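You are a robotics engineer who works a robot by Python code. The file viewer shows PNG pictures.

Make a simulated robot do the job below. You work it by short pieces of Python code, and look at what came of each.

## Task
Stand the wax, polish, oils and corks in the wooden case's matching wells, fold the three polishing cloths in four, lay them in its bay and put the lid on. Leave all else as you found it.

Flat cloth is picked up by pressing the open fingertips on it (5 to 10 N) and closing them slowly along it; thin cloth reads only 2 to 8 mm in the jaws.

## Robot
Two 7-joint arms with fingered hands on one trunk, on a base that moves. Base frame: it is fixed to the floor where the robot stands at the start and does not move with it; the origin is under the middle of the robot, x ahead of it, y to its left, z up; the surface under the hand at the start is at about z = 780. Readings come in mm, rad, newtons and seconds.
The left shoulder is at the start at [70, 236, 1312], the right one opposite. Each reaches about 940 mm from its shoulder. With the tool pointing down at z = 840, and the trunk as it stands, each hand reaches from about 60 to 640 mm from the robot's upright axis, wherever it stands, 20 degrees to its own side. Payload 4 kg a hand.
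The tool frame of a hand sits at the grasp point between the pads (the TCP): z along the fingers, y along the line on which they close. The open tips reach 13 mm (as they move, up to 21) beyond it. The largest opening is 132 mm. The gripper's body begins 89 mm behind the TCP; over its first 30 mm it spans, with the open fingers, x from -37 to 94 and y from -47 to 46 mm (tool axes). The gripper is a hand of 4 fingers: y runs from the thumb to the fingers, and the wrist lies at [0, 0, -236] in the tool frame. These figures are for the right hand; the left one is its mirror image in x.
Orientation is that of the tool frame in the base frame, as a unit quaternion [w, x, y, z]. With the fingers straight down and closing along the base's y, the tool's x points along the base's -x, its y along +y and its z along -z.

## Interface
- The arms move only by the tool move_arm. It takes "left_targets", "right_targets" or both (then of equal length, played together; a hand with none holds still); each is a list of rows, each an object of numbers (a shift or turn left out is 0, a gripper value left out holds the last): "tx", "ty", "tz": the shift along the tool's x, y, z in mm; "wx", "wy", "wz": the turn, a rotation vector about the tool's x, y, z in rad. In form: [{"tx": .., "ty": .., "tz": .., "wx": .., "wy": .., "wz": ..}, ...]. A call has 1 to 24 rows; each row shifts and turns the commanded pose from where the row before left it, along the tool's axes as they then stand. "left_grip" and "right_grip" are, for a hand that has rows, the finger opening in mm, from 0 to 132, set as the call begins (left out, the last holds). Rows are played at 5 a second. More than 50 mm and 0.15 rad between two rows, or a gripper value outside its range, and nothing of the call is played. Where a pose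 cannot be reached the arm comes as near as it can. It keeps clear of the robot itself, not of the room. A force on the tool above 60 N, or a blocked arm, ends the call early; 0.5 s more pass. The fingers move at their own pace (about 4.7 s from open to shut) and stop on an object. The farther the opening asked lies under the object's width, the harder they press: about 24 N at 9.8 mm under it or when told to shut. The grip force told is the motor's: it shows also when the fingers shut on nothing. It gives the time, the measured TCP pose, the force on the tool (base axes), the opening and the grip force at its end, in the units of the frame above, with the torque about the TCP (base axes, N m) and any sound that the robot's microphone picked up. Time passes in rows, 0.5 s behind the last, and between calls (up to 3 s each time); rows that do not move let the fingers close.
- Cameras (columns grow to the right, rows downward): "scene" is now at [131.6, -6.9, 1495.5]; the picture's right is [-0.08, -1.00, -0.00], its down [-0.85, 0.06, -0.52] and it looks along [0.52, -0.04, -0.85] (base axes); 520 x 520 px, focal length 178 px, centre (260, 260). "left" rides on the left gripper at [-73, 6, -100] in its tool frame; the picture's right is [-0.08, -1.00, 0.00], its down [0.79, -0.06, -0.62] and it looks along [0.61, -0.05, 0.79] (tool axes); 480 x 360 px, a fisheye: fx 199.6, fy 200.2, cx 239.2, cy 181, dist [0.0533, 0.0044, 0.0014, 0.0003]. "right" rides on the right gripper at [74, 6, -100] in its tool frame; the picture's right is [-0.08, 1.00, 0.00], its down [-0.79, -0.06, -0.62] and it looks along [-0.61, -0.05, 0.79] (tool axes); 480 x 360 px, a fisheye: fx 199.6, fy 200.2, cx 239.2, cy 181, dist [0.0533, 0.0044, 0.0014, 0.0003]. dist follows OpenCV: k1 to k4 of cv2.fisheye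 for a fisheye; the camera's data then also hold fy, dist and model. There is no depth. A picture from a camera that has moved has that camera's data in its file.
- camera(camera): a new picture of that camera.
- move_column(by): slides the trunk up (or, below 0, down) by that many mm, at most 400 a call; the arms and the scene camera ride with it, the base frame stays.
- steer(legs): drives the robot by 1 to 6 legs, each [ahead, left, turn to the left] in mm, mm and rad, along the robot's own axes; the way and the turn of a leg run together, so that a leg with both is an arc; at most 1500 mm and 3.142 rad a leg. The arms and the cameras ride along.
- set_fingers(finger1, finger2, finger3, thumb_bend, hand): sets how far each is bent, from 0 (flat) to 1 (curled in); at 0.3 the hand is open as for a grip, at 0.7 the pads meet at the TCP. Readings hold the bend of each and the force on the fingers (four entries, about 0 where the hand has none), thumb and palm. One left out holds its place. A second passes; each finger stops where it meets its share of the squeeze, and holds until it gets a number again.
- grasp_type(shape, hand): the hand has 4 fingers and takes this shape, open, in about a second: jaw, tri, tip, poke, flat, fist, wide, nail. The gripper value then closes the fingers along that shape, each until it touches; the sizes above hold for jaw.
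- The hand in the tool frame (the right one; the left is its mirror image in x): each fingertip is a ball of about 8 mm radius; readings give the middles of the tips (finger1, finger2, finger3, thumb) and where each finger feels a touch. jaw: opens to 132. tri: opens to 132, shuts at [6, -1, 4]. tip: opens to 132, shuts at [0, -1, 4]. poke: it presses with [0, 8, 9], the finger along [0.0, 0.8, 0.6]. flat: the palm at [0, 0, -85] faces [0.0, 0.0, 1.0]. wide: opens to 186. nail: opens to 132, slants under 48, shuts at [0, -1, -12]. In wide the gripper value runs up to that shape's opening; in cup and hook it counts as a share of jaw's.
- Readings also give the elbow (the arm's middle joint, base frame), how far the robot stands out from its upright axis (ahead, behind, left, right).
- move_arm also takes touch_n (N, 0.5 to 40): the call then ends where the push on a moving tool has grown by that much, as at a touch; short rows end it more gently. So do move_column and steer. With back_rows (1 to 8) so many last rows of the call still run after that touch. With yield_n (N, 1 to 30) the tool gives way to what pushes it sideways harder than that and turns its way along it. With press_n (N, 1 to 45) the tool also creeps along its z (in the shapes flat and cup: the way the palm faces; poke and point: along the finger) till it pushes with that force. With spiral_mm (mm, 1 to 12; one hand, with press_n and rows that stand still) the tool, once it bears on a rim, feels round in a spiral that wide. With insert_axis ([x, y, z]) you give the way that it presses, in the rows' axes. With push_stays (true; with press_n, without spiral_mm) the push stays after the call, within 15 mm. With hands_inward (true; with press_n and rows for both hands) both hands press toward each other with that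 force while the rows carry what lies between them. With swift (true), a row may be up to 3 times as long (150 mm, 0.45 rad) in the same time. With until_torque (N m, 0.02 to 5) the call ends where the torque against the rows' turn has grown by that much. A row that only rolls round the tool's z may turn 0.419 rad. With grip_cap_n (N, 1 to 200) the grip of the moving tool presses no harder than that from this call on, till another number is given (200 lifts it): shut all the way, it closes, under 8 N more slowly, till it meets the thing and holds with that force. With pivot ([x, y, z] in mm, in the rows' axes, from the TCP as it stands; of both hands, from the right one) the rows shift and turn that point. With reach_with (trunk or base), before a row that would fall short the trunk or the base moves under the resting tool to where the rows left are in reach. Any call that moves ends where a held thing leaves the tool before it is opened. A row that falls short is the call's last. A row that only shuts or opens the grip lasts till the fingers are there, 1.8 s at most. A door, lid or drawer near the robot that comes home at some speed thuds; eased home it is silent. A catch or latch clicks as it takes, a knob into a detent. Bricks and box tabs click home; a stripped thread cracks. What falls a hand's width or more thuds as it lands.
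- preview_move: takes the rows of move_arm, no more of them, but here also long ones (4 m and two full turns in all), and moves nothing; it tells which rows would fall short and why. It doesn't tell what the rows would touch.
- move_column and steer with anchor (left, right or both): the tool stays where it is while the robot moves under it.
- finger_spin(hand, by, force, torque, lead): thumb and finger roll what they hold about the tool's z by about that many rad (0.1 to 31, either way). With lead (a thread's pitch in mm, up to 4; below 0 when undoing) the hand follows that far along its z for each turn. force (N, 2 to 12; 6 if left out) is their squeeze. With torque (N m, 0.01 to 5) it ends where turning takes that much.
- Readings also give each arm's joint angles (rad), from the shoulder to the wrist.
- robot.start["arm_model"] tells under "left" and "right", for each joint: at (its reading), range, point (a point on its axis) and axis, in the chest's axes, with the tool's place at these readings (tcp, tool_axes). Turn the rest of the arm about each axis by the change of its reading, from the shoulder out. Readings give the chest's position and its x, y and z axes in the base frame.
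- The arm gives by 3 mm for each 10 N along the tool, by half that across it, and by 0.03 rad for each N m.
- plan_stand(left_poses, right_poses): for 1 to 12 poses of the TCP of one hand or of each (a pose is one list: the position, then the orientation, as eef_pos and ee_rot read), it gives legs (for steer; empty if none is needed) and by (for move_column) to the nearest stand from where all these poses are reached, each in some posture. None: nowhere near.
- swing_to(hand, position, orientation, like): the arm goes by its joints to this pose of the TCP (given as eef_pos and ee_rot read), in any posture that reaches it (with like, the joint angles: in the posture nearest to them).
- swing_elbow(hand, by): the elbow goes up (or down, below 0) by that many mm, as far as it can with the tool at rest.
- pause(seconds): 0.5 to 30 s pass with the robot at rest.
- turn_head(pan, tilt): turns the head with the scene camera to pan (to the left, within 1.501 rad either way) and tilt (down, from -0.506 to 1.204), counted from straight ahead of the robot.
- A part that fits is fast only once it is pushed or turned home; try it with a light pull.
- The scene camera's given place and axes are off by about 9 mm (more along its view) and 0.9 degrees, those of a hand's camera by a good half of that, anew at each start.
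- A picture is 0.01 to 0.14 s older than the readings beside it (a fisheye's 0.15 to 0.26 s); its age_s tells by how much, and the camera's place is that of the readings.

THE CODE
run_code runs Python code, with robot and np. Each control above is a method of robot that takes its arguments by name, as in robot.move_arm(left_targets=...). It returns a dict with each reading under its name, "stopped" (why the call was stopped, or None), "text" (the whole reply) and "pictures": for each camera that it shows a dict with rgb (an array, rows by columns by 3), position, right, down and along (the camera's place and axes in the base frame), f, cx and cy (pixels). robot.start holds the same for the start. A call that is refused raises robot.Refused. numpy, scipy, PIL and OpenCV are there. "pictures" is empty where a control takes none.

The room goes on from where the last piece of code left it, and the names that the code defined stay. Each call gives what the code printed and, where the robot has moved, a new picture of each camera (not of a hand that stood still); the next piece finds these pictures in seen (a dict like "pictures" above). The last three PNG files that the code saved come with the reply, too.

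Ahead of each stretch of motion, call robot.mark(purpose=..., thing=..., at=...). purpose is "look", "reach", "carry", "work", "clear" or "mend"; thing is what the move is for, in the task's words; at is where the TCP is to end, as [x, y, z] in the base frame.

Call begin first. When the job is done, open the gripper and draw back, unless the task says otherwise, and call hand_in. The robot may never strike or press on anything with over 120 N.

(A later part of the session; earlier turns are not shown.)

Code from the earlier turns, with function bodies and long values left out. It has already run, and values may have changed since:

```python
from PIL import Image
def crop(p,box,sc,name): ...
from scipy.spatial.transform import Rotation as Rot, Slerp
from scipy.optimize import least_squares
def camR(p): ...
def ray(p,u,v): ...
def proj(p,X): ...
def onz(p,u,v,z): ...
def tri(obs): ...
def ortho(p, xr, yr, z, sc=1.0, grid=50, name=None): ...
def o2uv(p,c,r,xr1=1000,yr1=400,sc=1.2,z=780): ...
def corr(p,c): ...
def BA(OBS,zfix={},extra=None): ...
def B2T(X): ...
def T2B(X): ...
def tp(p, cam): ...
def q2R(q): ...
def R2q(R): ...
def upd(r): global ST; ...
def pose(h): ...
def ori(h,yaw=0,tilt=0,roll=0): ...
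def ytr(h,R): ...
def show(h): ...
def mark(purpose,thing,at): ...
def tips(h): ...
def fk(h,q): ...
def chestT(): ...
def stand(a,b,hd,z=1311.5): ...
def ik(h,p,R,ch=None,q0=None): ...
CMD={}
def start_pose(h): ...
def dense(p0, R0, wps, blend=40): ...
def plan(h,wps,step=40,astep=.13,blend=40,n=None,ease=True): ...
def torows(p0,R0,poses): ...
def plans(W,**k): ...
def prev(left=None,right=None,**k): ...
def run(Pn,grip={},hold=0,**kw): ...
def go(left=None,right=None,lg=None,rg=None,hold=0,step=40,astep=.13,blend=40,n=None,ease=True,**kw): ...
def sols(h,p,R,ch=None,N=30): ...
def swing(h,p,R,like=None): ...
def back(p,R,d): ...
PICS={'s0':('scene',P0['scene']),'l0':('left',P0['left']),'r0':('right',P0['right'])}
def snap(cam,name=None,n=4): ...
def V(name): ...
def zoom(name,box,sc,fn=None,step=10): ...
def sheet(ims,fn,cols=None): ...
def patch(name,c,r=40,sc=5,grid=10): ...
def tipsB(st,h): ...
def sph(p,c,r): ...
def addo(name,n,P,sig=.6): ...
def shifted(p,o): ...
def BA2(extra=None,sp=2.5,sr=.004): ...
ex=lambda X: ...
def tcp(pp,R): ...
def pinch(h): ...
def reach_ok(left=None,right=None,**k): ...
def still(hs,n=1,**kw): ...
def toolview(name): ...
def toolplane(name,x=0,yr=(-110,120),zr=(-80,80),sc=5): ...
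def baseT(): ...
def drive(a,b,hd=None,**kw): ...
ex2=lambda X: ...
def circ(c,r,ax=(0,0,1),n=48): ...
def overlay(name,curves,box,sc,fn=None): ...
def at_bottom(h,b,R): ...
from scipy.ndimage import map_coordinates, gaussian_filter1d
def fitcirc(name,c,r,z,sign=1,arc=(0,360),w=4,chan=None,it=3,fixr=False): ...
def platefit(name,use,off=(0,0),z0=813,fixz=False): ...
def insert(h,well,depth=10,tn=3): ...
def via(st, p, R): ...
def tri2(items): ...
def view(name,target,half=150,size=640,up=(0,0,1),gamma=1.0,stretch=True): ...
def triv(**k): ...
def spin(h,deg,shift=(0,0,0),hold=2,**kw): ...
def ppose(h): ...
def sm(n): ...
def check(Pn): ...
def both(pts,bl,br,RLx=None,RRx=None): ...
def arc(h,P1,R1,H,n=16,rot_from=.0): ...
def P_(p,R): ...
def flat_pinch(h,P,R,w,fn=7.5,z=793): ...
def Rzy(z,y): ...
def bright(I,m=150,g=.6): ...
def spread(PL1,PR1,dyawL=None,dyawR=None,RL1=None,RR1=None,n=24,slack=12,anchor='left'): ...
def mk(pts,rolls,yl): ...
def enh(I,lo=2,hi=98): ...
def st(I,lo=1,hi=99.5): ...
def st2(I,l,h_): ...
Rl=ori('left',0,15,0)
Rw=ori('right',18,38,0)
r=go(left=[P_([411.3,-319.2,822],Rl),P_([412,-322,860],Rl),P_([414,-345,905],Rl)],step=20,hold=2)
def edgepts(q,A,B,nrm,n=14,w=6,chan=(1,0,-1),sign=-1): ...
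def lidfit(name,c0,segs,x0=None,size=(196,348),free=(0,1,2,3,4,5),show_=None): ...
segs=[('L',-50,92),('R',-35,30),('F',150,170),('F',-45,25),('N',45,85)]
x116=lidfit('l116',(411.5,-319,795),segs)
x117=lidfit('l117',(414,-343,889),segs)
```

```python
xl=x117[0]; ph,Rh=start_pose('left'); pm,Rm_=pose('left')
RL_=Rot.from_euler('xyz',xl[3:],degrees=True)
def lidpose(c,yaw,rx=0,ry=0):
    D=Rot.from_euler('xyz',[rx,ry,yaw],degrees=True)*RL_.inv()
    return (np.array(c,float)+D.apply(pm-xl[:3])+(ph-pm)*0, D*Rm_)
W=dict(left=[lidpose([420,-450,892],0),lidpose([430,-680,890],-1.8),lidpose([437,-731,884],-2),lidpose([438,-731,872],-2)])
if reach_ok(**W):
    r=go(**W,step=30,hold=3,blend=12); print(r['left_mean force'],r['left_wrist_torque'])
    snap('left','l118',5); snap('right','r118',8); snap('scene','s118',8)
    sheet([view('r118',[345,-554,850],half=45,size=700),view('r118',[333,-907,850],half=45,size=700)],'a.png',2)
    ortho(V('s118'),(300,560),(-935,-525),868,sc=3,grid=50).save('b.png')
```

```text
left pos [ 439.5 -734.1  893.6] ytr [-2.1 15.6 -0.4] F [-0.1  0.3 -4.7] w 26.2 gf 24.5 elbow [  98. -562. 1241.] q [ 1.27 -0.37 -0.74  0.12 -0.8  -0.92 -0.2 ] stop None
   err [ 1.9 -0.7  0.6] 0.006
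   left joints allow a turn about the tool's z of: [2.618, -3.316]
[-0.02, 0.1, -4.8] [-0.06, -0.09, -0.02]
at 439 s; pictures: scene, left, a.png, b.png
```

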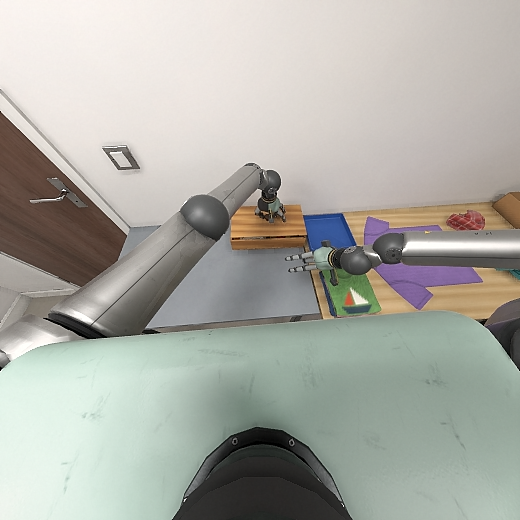

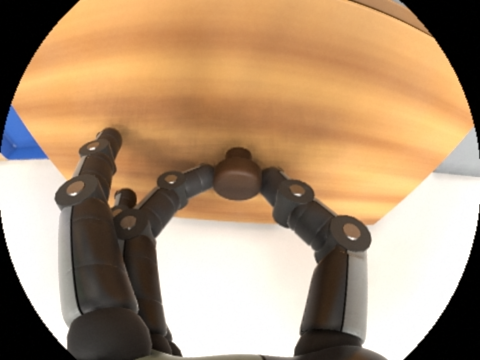

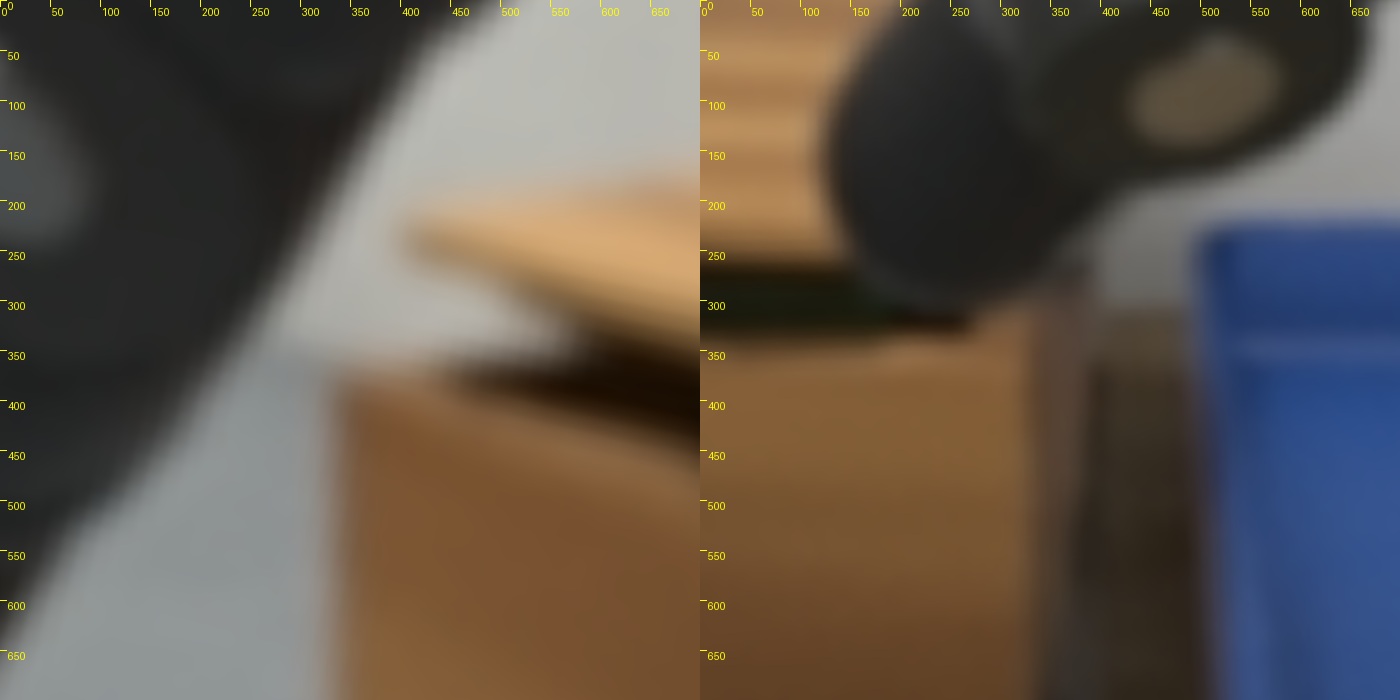

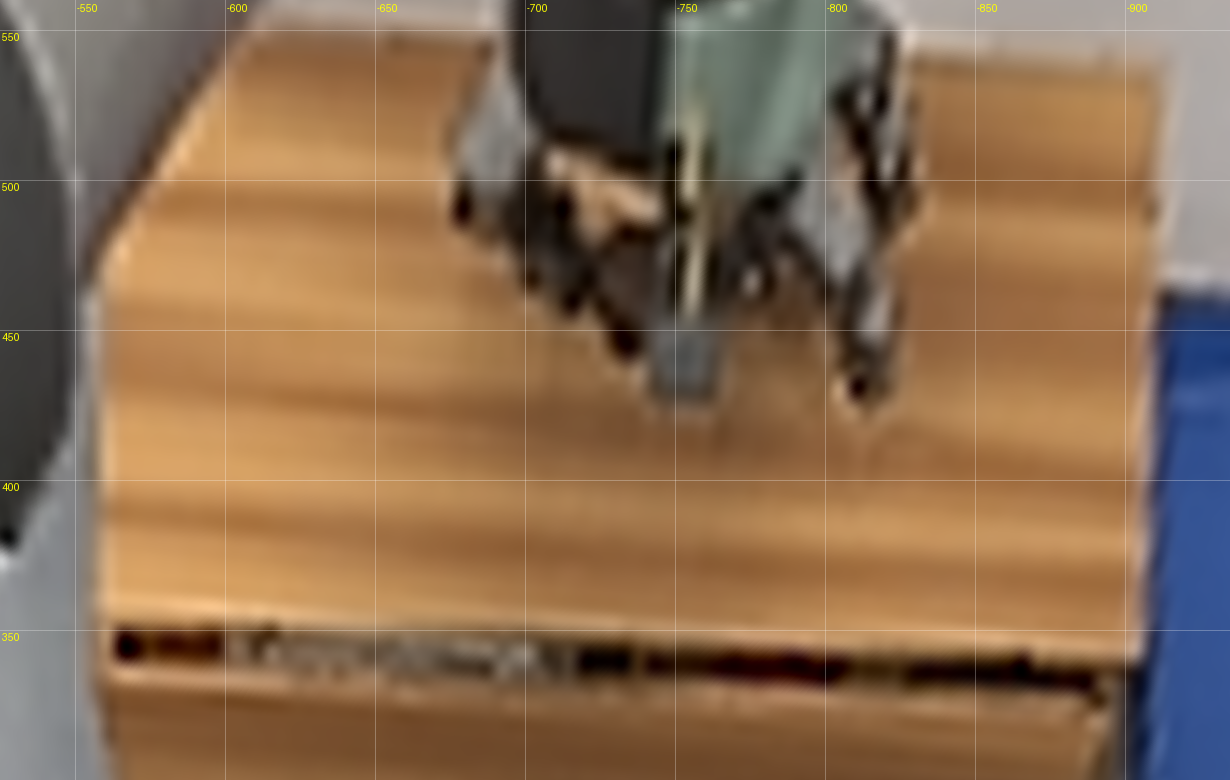

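```python
print(V('l118')['position'].round(1))
sheet([ortho(V('l118'),(325,385),(-700,-600),z,sc=8,grid=10) for z in (872,853)],'a.png',2)
x118=lidfit('l118',(440,-731,872),segs,x0=[440,-731.5,872.5,0,0,-2]); print(x118)
sheet([view('r118',[340,-700,855],half=120,size=900),view('r118',[340,-860,855],half=70,size=900)],'b.png',2)
```

```text
[ 344.8 -734.3  964.4]
(array([ 436.01, -731.12,  873.07,    0.42,   -1.51,   -2.4 ]), 63, np.float64(1.26))
at 439 s; pictures: a.png, b.png
```

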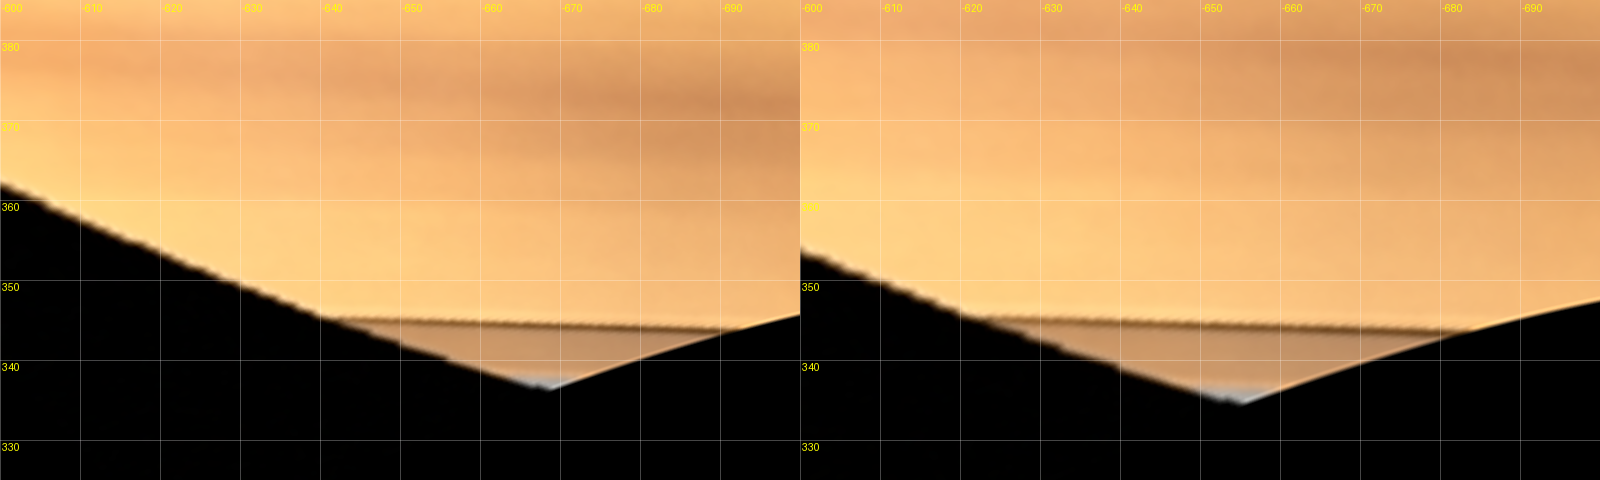

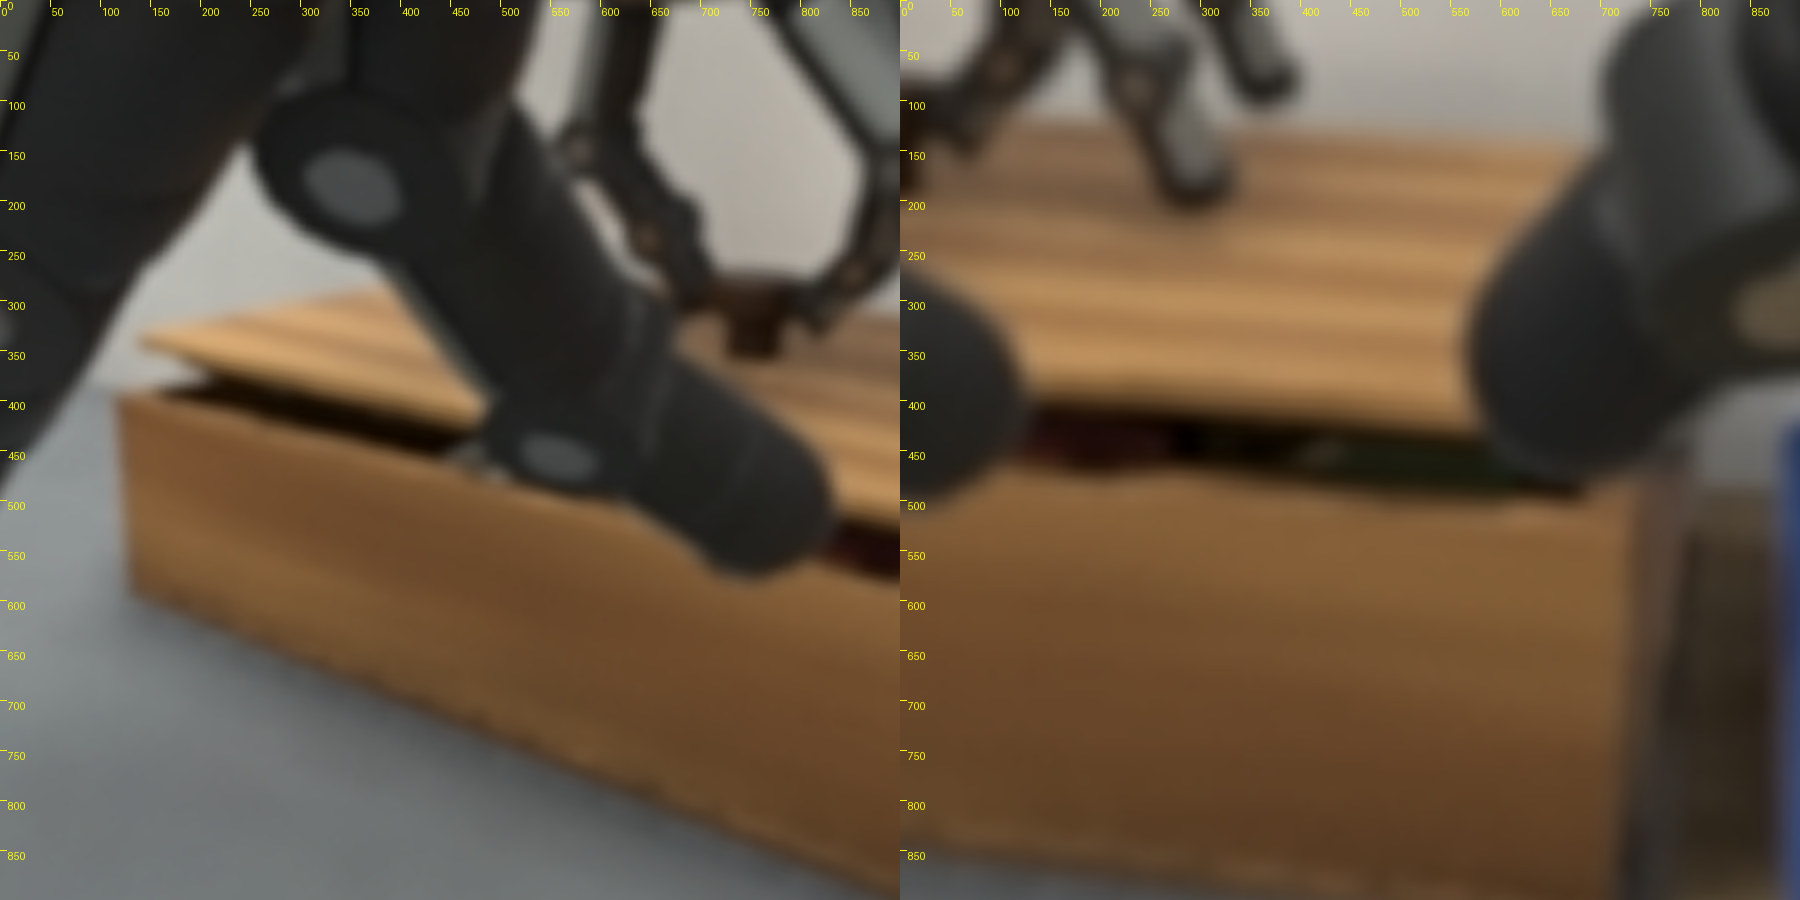

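```python
p0,R0=start_pose('left'); pm0=pose('left')[0]; print(p0,pm0)
r=go(left=[(p0+[-8,3.4,-5],R0)],n=3,hold=3); print(pose('left')[0]-pm0, r['left_mean force'],r['left_wrist_torque'])
snap('left','l119',5); snap('right','r119',8); snap('scene','s119',8)
sheet([view('r119',[345,-554,850],half=45,size=640),view('r119',[333,-880,850],half=60,size=640),ortho(V('l119'),(315,375),(-700,-620),860,sc=8,grid=10)],'a.png',3)
ortho(V('s119'),(300,560),(-935,-525),863,sc=3,grid=50).save('b.png')
```

```text
[ 437.538 -733.407  893.002] [ 439.482 -734.085  893.6  ]
left pos [ 429.3 -727.9  889.1] ytr [-2.1 15.6 -0.5] F [ 0.1  0.3 -4.5] w 26.2 gf 24.3 elbow [ 101. -535. 1209.] q [ 1.18 -0.28 -0.78  0.36 -0.95 -0.98 -0.03] stop None
   err [-0.2  2.1  1.1] 0.005
   left joints allow a turn about the tool's z of: [2.967, -2.618]
[-10.176   6.146  -4.5  ] [-0.43, 0.02, -4.44] [-0.03, -0.03, -0.02]
at 441 s; pictures: scene, left, a.png, b.png
```

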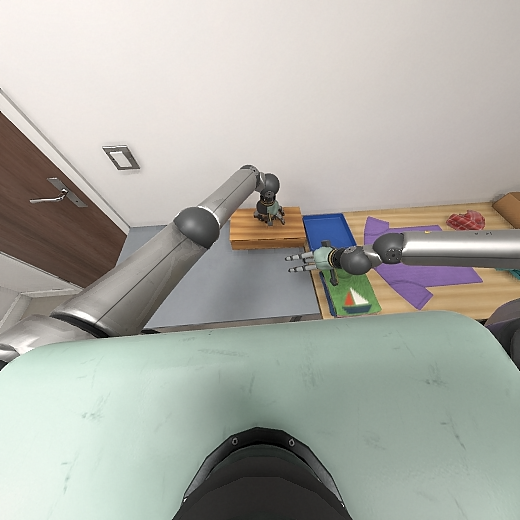

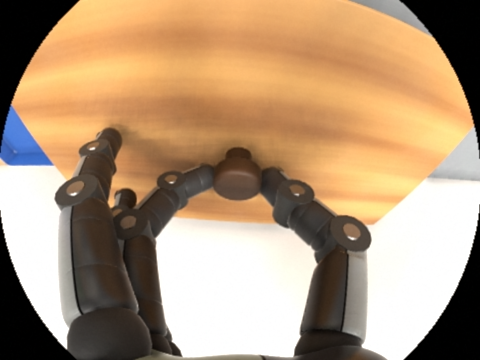

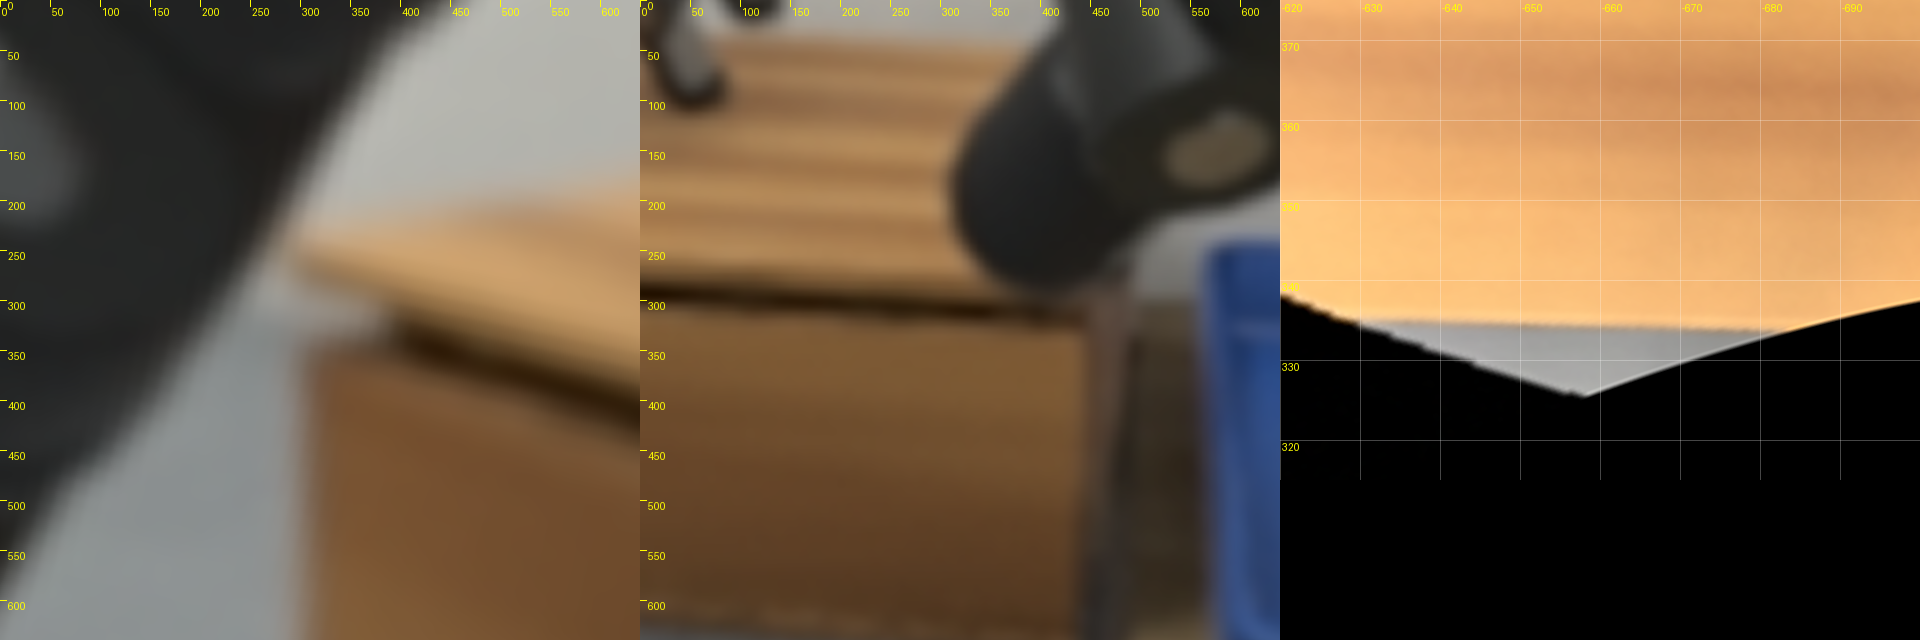

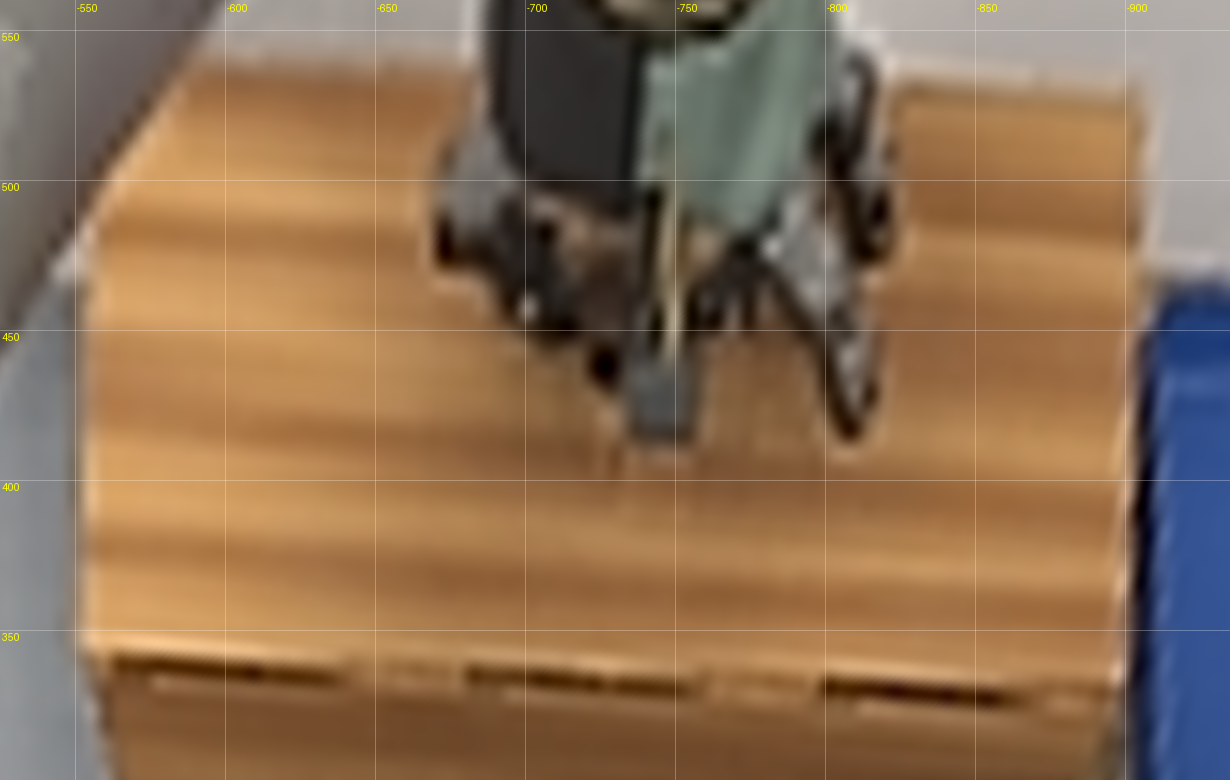

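```python
p0,R0=start_pose('left'); pm1=pose('left')[0]
r=go(left=[(p0+[1.6,-1.8,-2],R0)],n=2,hold=2,ease=False); print(pose('left')[0]-pm1, r['left_mean force'],r['left_wrist_torque'])
p0,R0=start_pose('left'); F0=r['left_mean force']
mark('work','lid',list(p0+[0,0,-10]))
r=run({'left':[(p0+[0,0,-2*k],R0) for k in range(1,9)]},touch_n=7); print(pose('left')[0]-pm1,r['left_contact_force'],r['left_wrist_torque'])
snap('left','l120',5); snap('right','r120',8); snap('scene','s120',8)
sheet([view('r120',[345,-554,850],half=45,size=640),view('r120',[333,-880,850],half=60,size=640),ortho(V('l120'),(315,375),(-700,-620),858,sc=8,grid=10)],'a.png',3)
```

```text
left pos [ 431.1 -730.8  886.7] ytr [-2.1 15.6 -0.5] F [-0.3  0.2 -4.7] w 26.2 gf 23.7 elbow [  99. -536. 1205.] q [ 1.17 -0.29 -0.74  0.36 -0.89 -1.02 -0.1 ] stop None
   err [-0.   1.1  0.7] 0.005
   left joints allow a turn about the tool's z of: [2.793, -2.269]
[ 1.799 -2.816 -2.4  ] [-0.05, 0.2, -4.62] [-0.02, -0.07, -0.02]
left pos [ 431.2 -730.7  880.1] ytr [-2.1 15.6 -0.6] F [ 0.3  0.4 -1.2] w 26.3 gf 23.7 elbow [  96. -533. 1195.] q [ 1.13 -0.28 -0.7   0.39 -0.83 -1.06 -0.17] stop stopped in row 7 (left hand): the force on the tool changed by as much as was asked; the commanded pose now lies on the row's line, as far along as the tool got
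   err [ 0.1  1.1 10.1] 0.005
   left joints allow a turn about the tool's z of: [2.793, -2.094] | stopped in row 7 (left hand): the force on the tool changed by as much as was asked; the commanded pose now lies on the row's line, as far along as the tool got
[ 1.926 -2.753 -9.   ] [0.2, 0.5, -1.2] [-0.07, -0.09, -0.01]
at 444 s; pictures: scene, left, a.png
```

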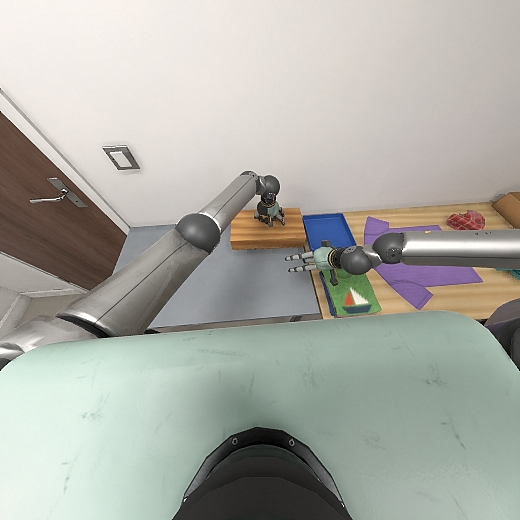

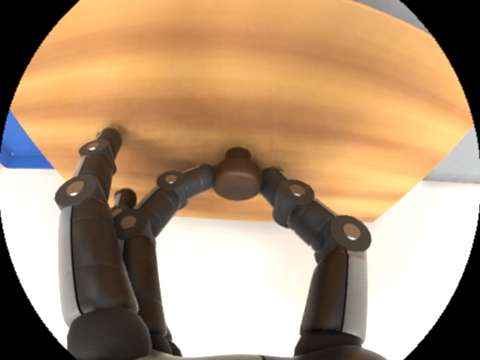

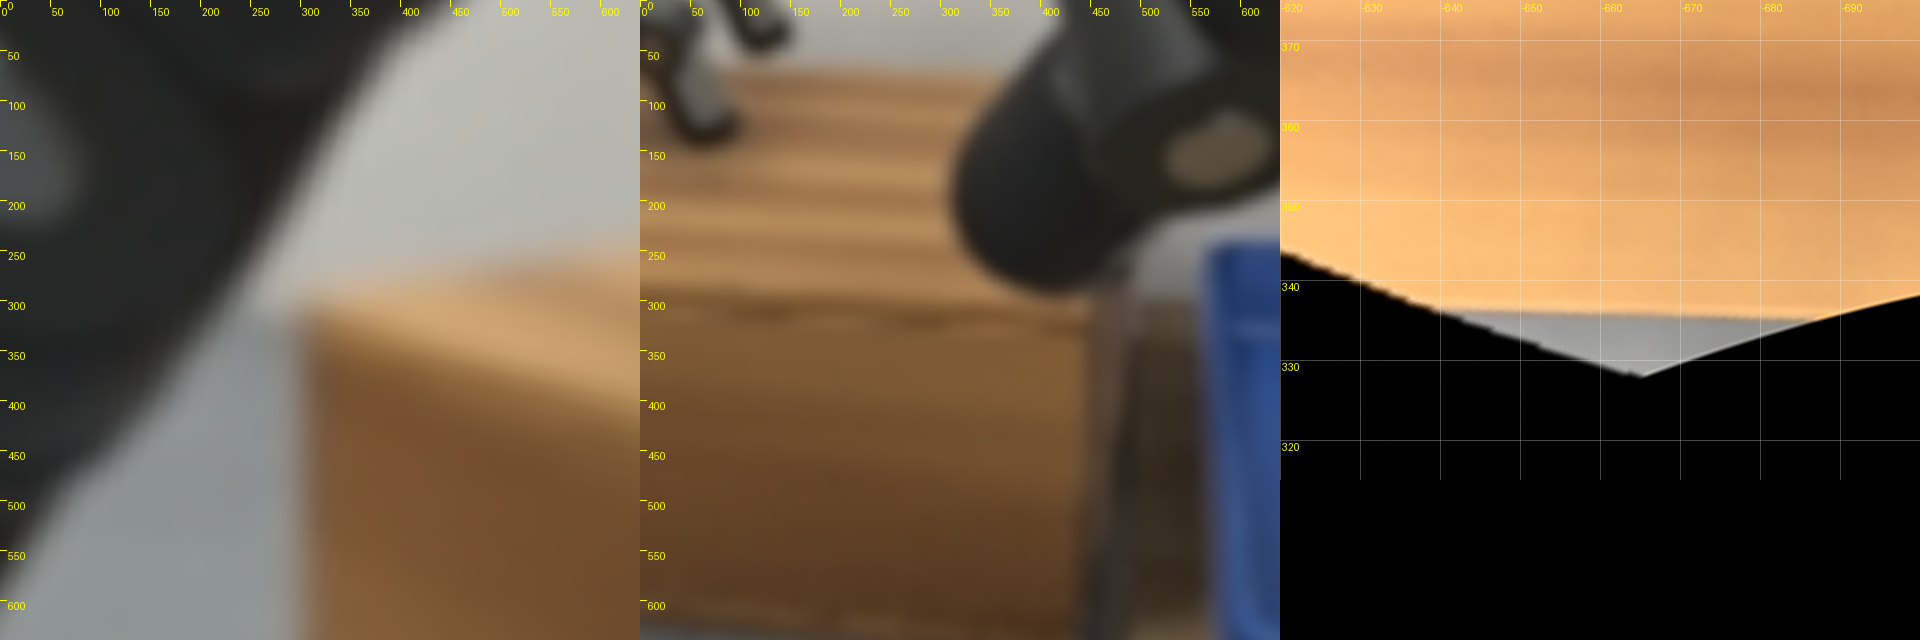

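```python
CMD.clear(); p0,R0=start_pose('left')
r=run({'left':[(p0+[0,0,-1.0*k],R0) for k in range(1,10)]},touch_n=16); print(pose('left')[0]-p0,r['left_contact_force'],r['left_wrist_torque'],r['left_fingertips'])
snap('left','l121',4); snap('right','r121',8)
sheet([view('r120',[340,-620,850],half=70,size=640),view('r121',[340,-620,850],half=70,size=640),view('r120',[335,-850,850],half=50,size=640),view('r121',[335,-850,850],half=50,size=640)],'a.png',2)
```

```text
left pos [ 430.8 -731.6  879.3] ytr [-2.2 15.6 -0.5] F [-0.9  1.9 13. ] w 26.0 gf 23.9 elbow [  95. -537. 1194.] q [ 1.13 -0.29 -0.67  0.37 -0.78 -1.07 -0.23] stop None
   err [-0.4 -0.9  8.2] 0.003
   left joints allow a turn about the tool's z of: [2.793, -1.745]
[-0.412 -0.917 -0.8  ] [-1.5, 1.5, 13.0] [-0.02, -0.02, -0.01] [[-23.2, 76.7, 4.0], [0.3, 19.2, 4.1], [23.4, 77.1, 4.5], [0.3, -21.6, 3.5]]
at 446 s; pictures: scene, a.png
```

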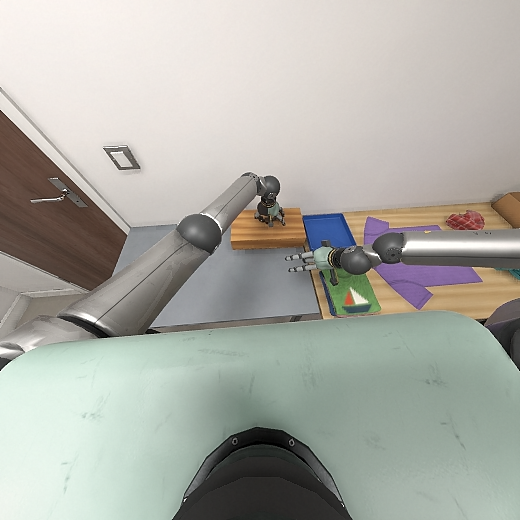

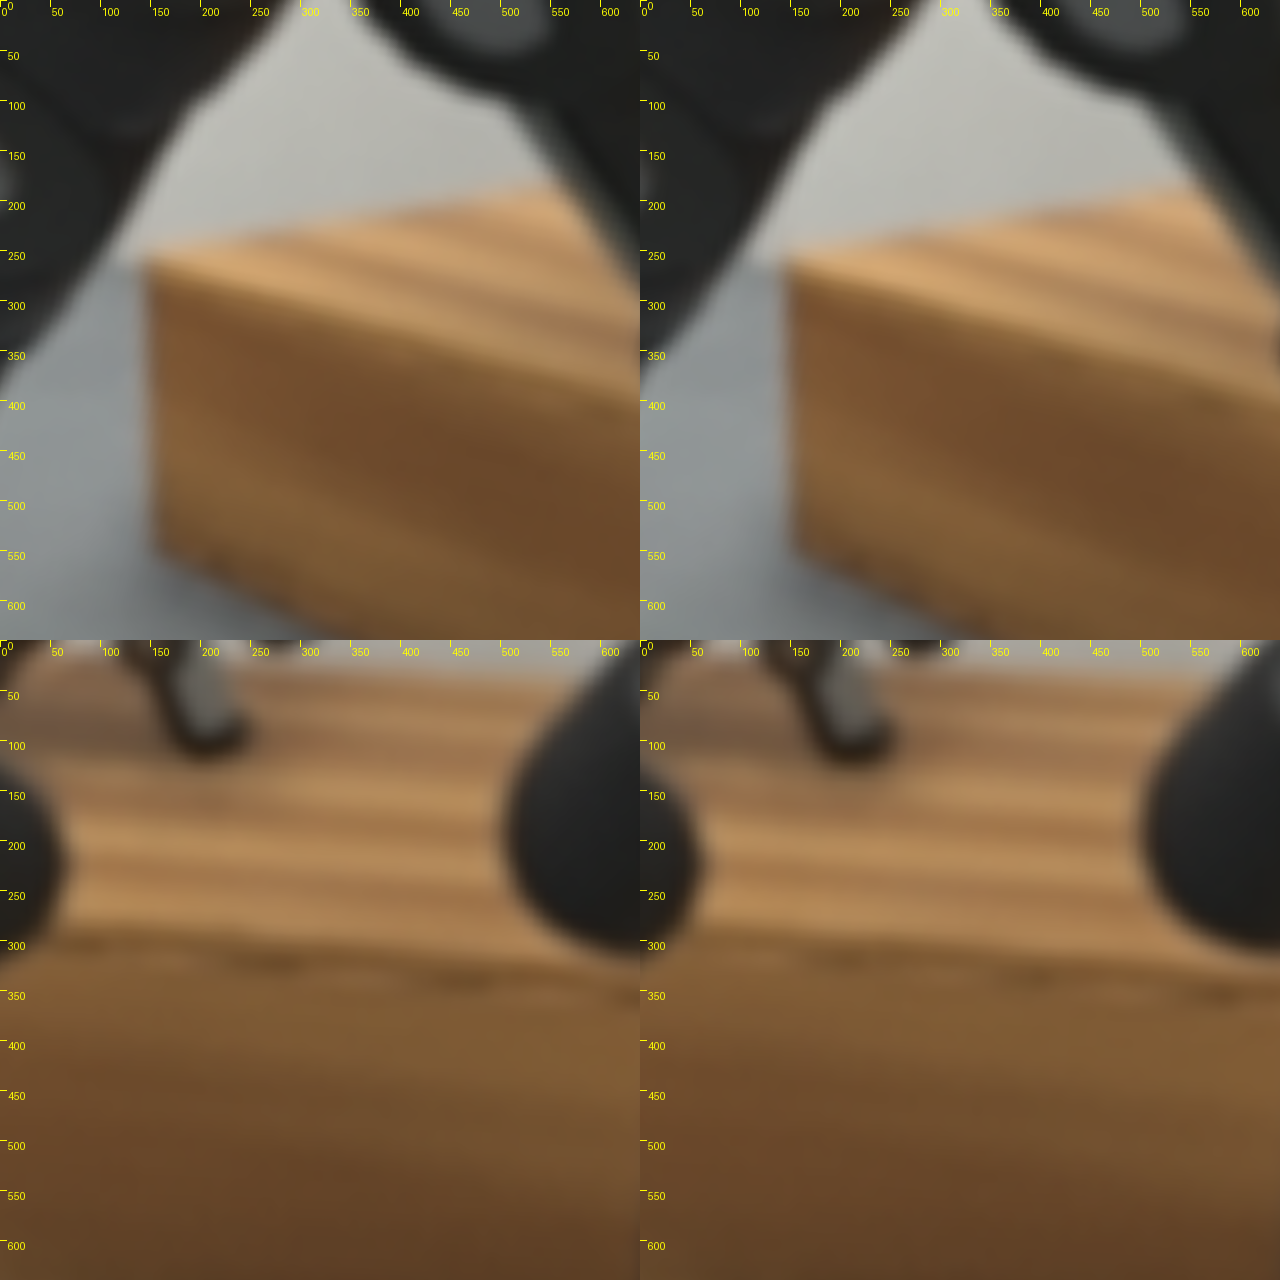

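```python
print(lidfit('l121',(432,-728,858),[('L',-50,92),('R',-35,30),('F',150,170),('F',-45,25),('N',45,85)],x0=[431.5,-728.5,858.5,0,0,-2]))
mark('clear','lid',[230,-520,990])
CMD.clear(); p0,R0=start_pose('left')
r=run({'left':[(p0+[0,0,4],R0),(p0+[0,0,8],R0)]}); print(r['left_contact_force'])
CMD.clear(); p0,R0=start_pose('left')
r=run({'left':[(p0,R0)]*4},grip={'left':56}); print(r['left_contact_force'])
P0=ppose('left')[0]
W=dict(left=[P_(P0+[-6,0,45],R0),P_([360,-680,970],ori('left',0,18,0)),P_([215,-560,985],ori('left',0,22,0))],
       right=[P_([190,-882,925],Rw),P_([175,-880,950],ori('right',14,32,0)),P_([150,-880,985],ori('right',10,24,0))])
if reach_ok(**W):
    go(**W,hold=2,rg=56)
    snap('left','l122',6); snap('right','r122',6); snap('scene','s122',6)
    sheet([view('l122',[436,-731,835],half=230,size=800),view('r122',[436,-731,835],half=230,size=800)],'a.png',2)
    sheet([Image.fromarray(PICS[n][1]['rgb']).resize((900,900)) for n in ('s0','s122')],'b.png',2)
```

```text
(array([ 431.46, -729.52,  859.38,   -0.09,    0.7 ,   -1.88]), 66, np.float64(0.3))
left pos [ 430.6 -731.5  879.8] ytr [-2.2 15.3 -0.4] F [ 0.4 -0.1  2.4] w 25.8 gf 24.0 elbow [  94. -534. 1193.] q [ 1.13 -0.29 -0.67  0.39 -0.81 -1.09 -0.21] stop None
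   err [-0.2  0.1 -7.5] 0.006
   left joints allow a turn about the tool's z of: [2.793, -1.92]
[0.4, 0.0, 2.4]
left pos [ 430.  -731.5  880.5] ytr [-2.2 15.2 -0.6] F [-0.2 -0.  -0.6] w 55.5 gf 0.1 elbow [  94. -534. 1192.] q [ 1.12 -0.29 -0.67  0.4  -0.82 -1.09 -0.2 ] stop None
   err [-0.6  0.   0.7] 0.002
   left joints allow a turn about the tool's z of: [2.793, -1.92]
[-0.2, -0.1, -0.6]
left pos [ 214.2 -560.2  986. ] ytr [ 0.1 21.9 -0.3] F [-0.  -0.1 -0.6] w 55.6 gf 0.1 elbow [ 106. -297. 1386.] q [ 1.84  0.43 -1.98  2.14 -1.23 -0.34  1.67] stop None
   err [ 0.9  0.8 -3.2] 0.005
right pos [ 147.4 -878.1  988.9] ytr [ 9.9 24.1 -0.2] F [ 0.5  0.  -0.4] w 54.9 gf 0.1 elbow [   -8. -1170.  1355.] q [ 1.85  1.02 -2.04  2.5  -1.18 -0.49  1.22] stop None
   err [-0.6  1.2 -0.2] 0.004
   left joints allow a turn about the tool's z of: [4.712, -1.396] | right joints allow a turn about the tool's z of: [1.745, -4.189]
at 454 s; pictures: scene, right, left, a.png, b.png
```

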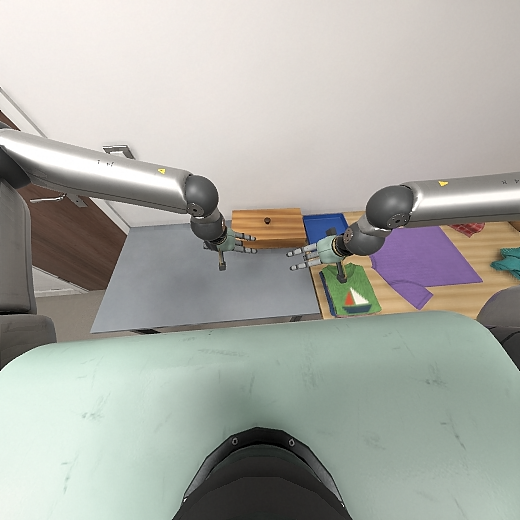

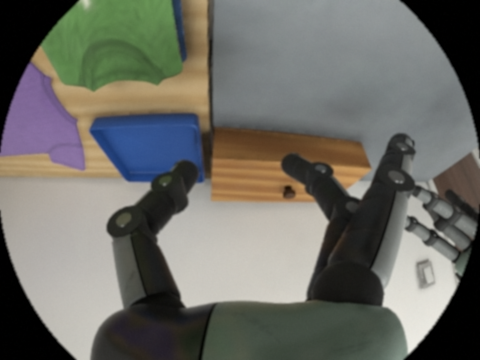

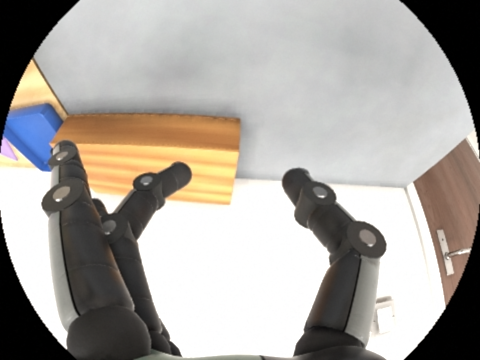

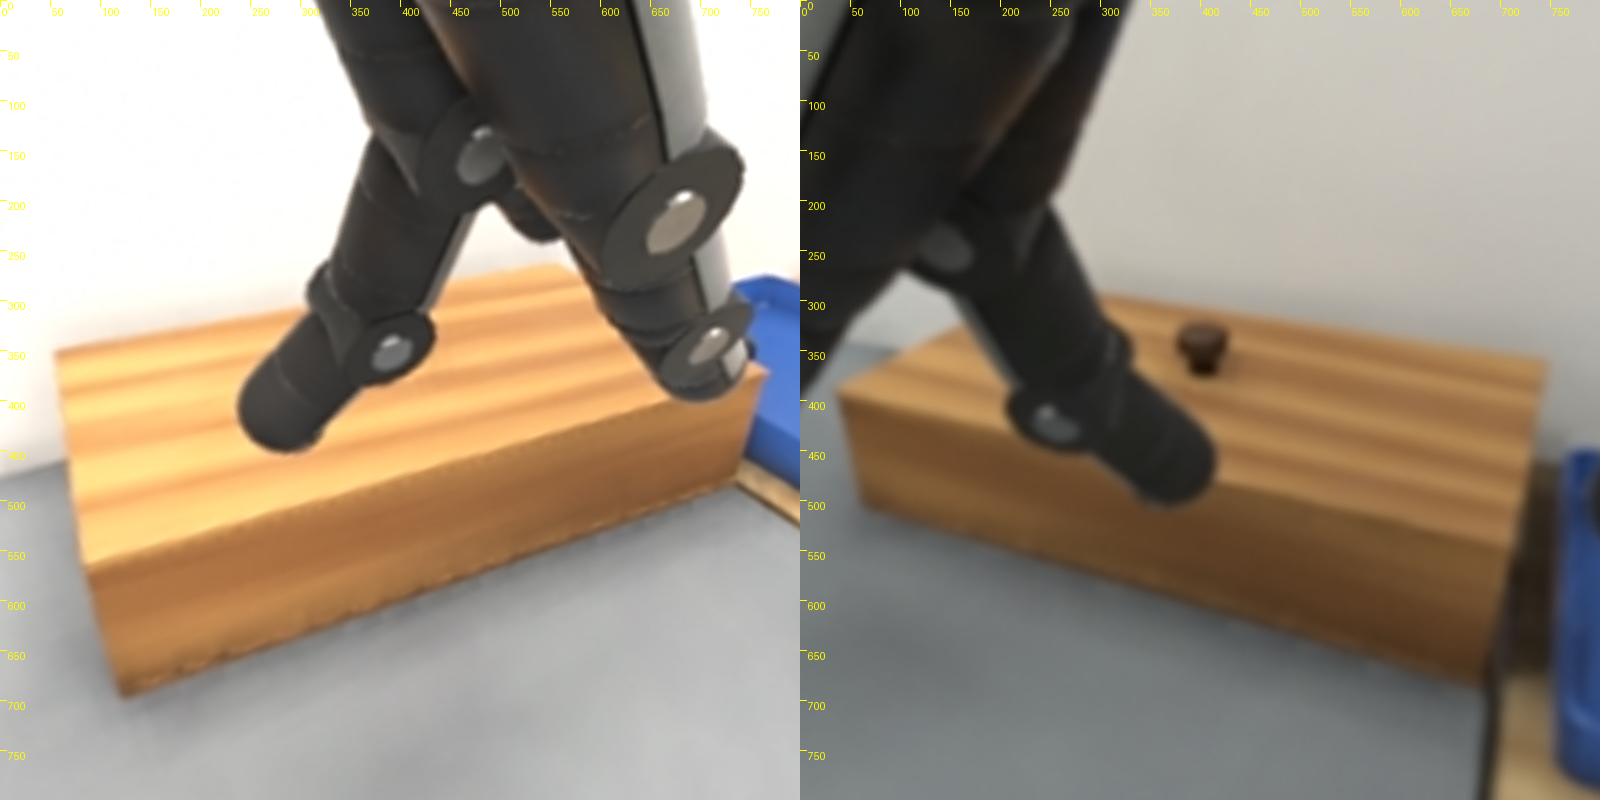

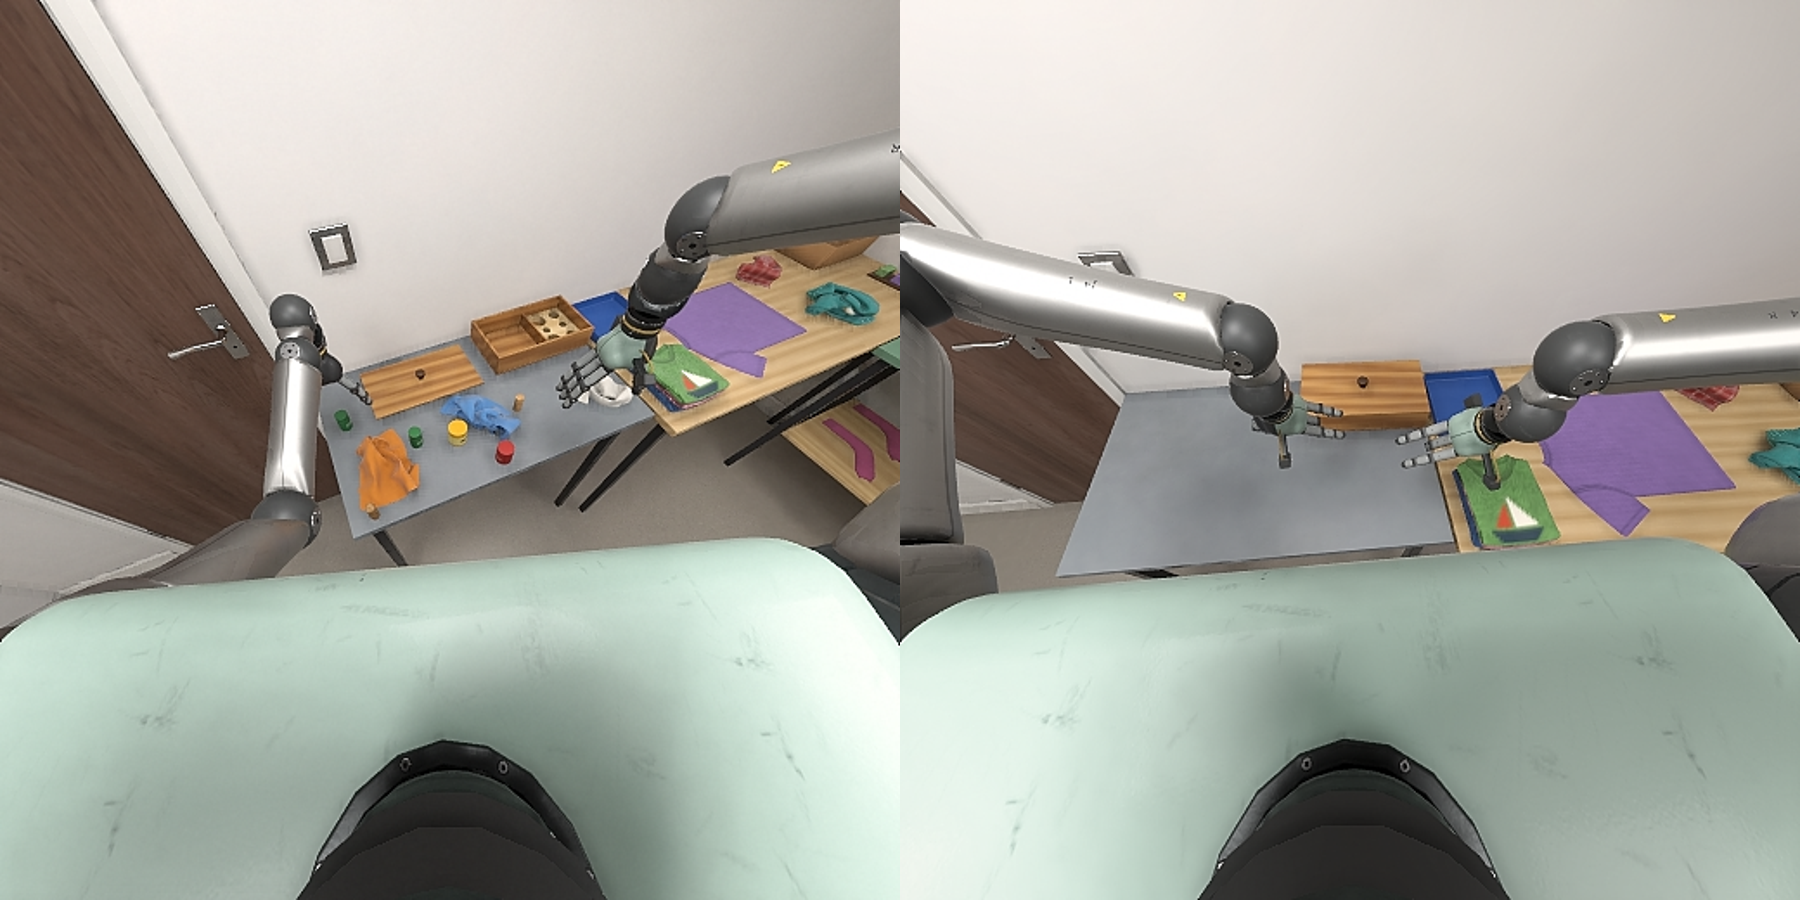

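```python
sheet([ortho(V(n),(-20,580),(-1500,0),785,sc=1.1,grid=100) for n in ('s0','s122')],'a.png',1)
```

```text
at 454 s; pictures: a.png
```

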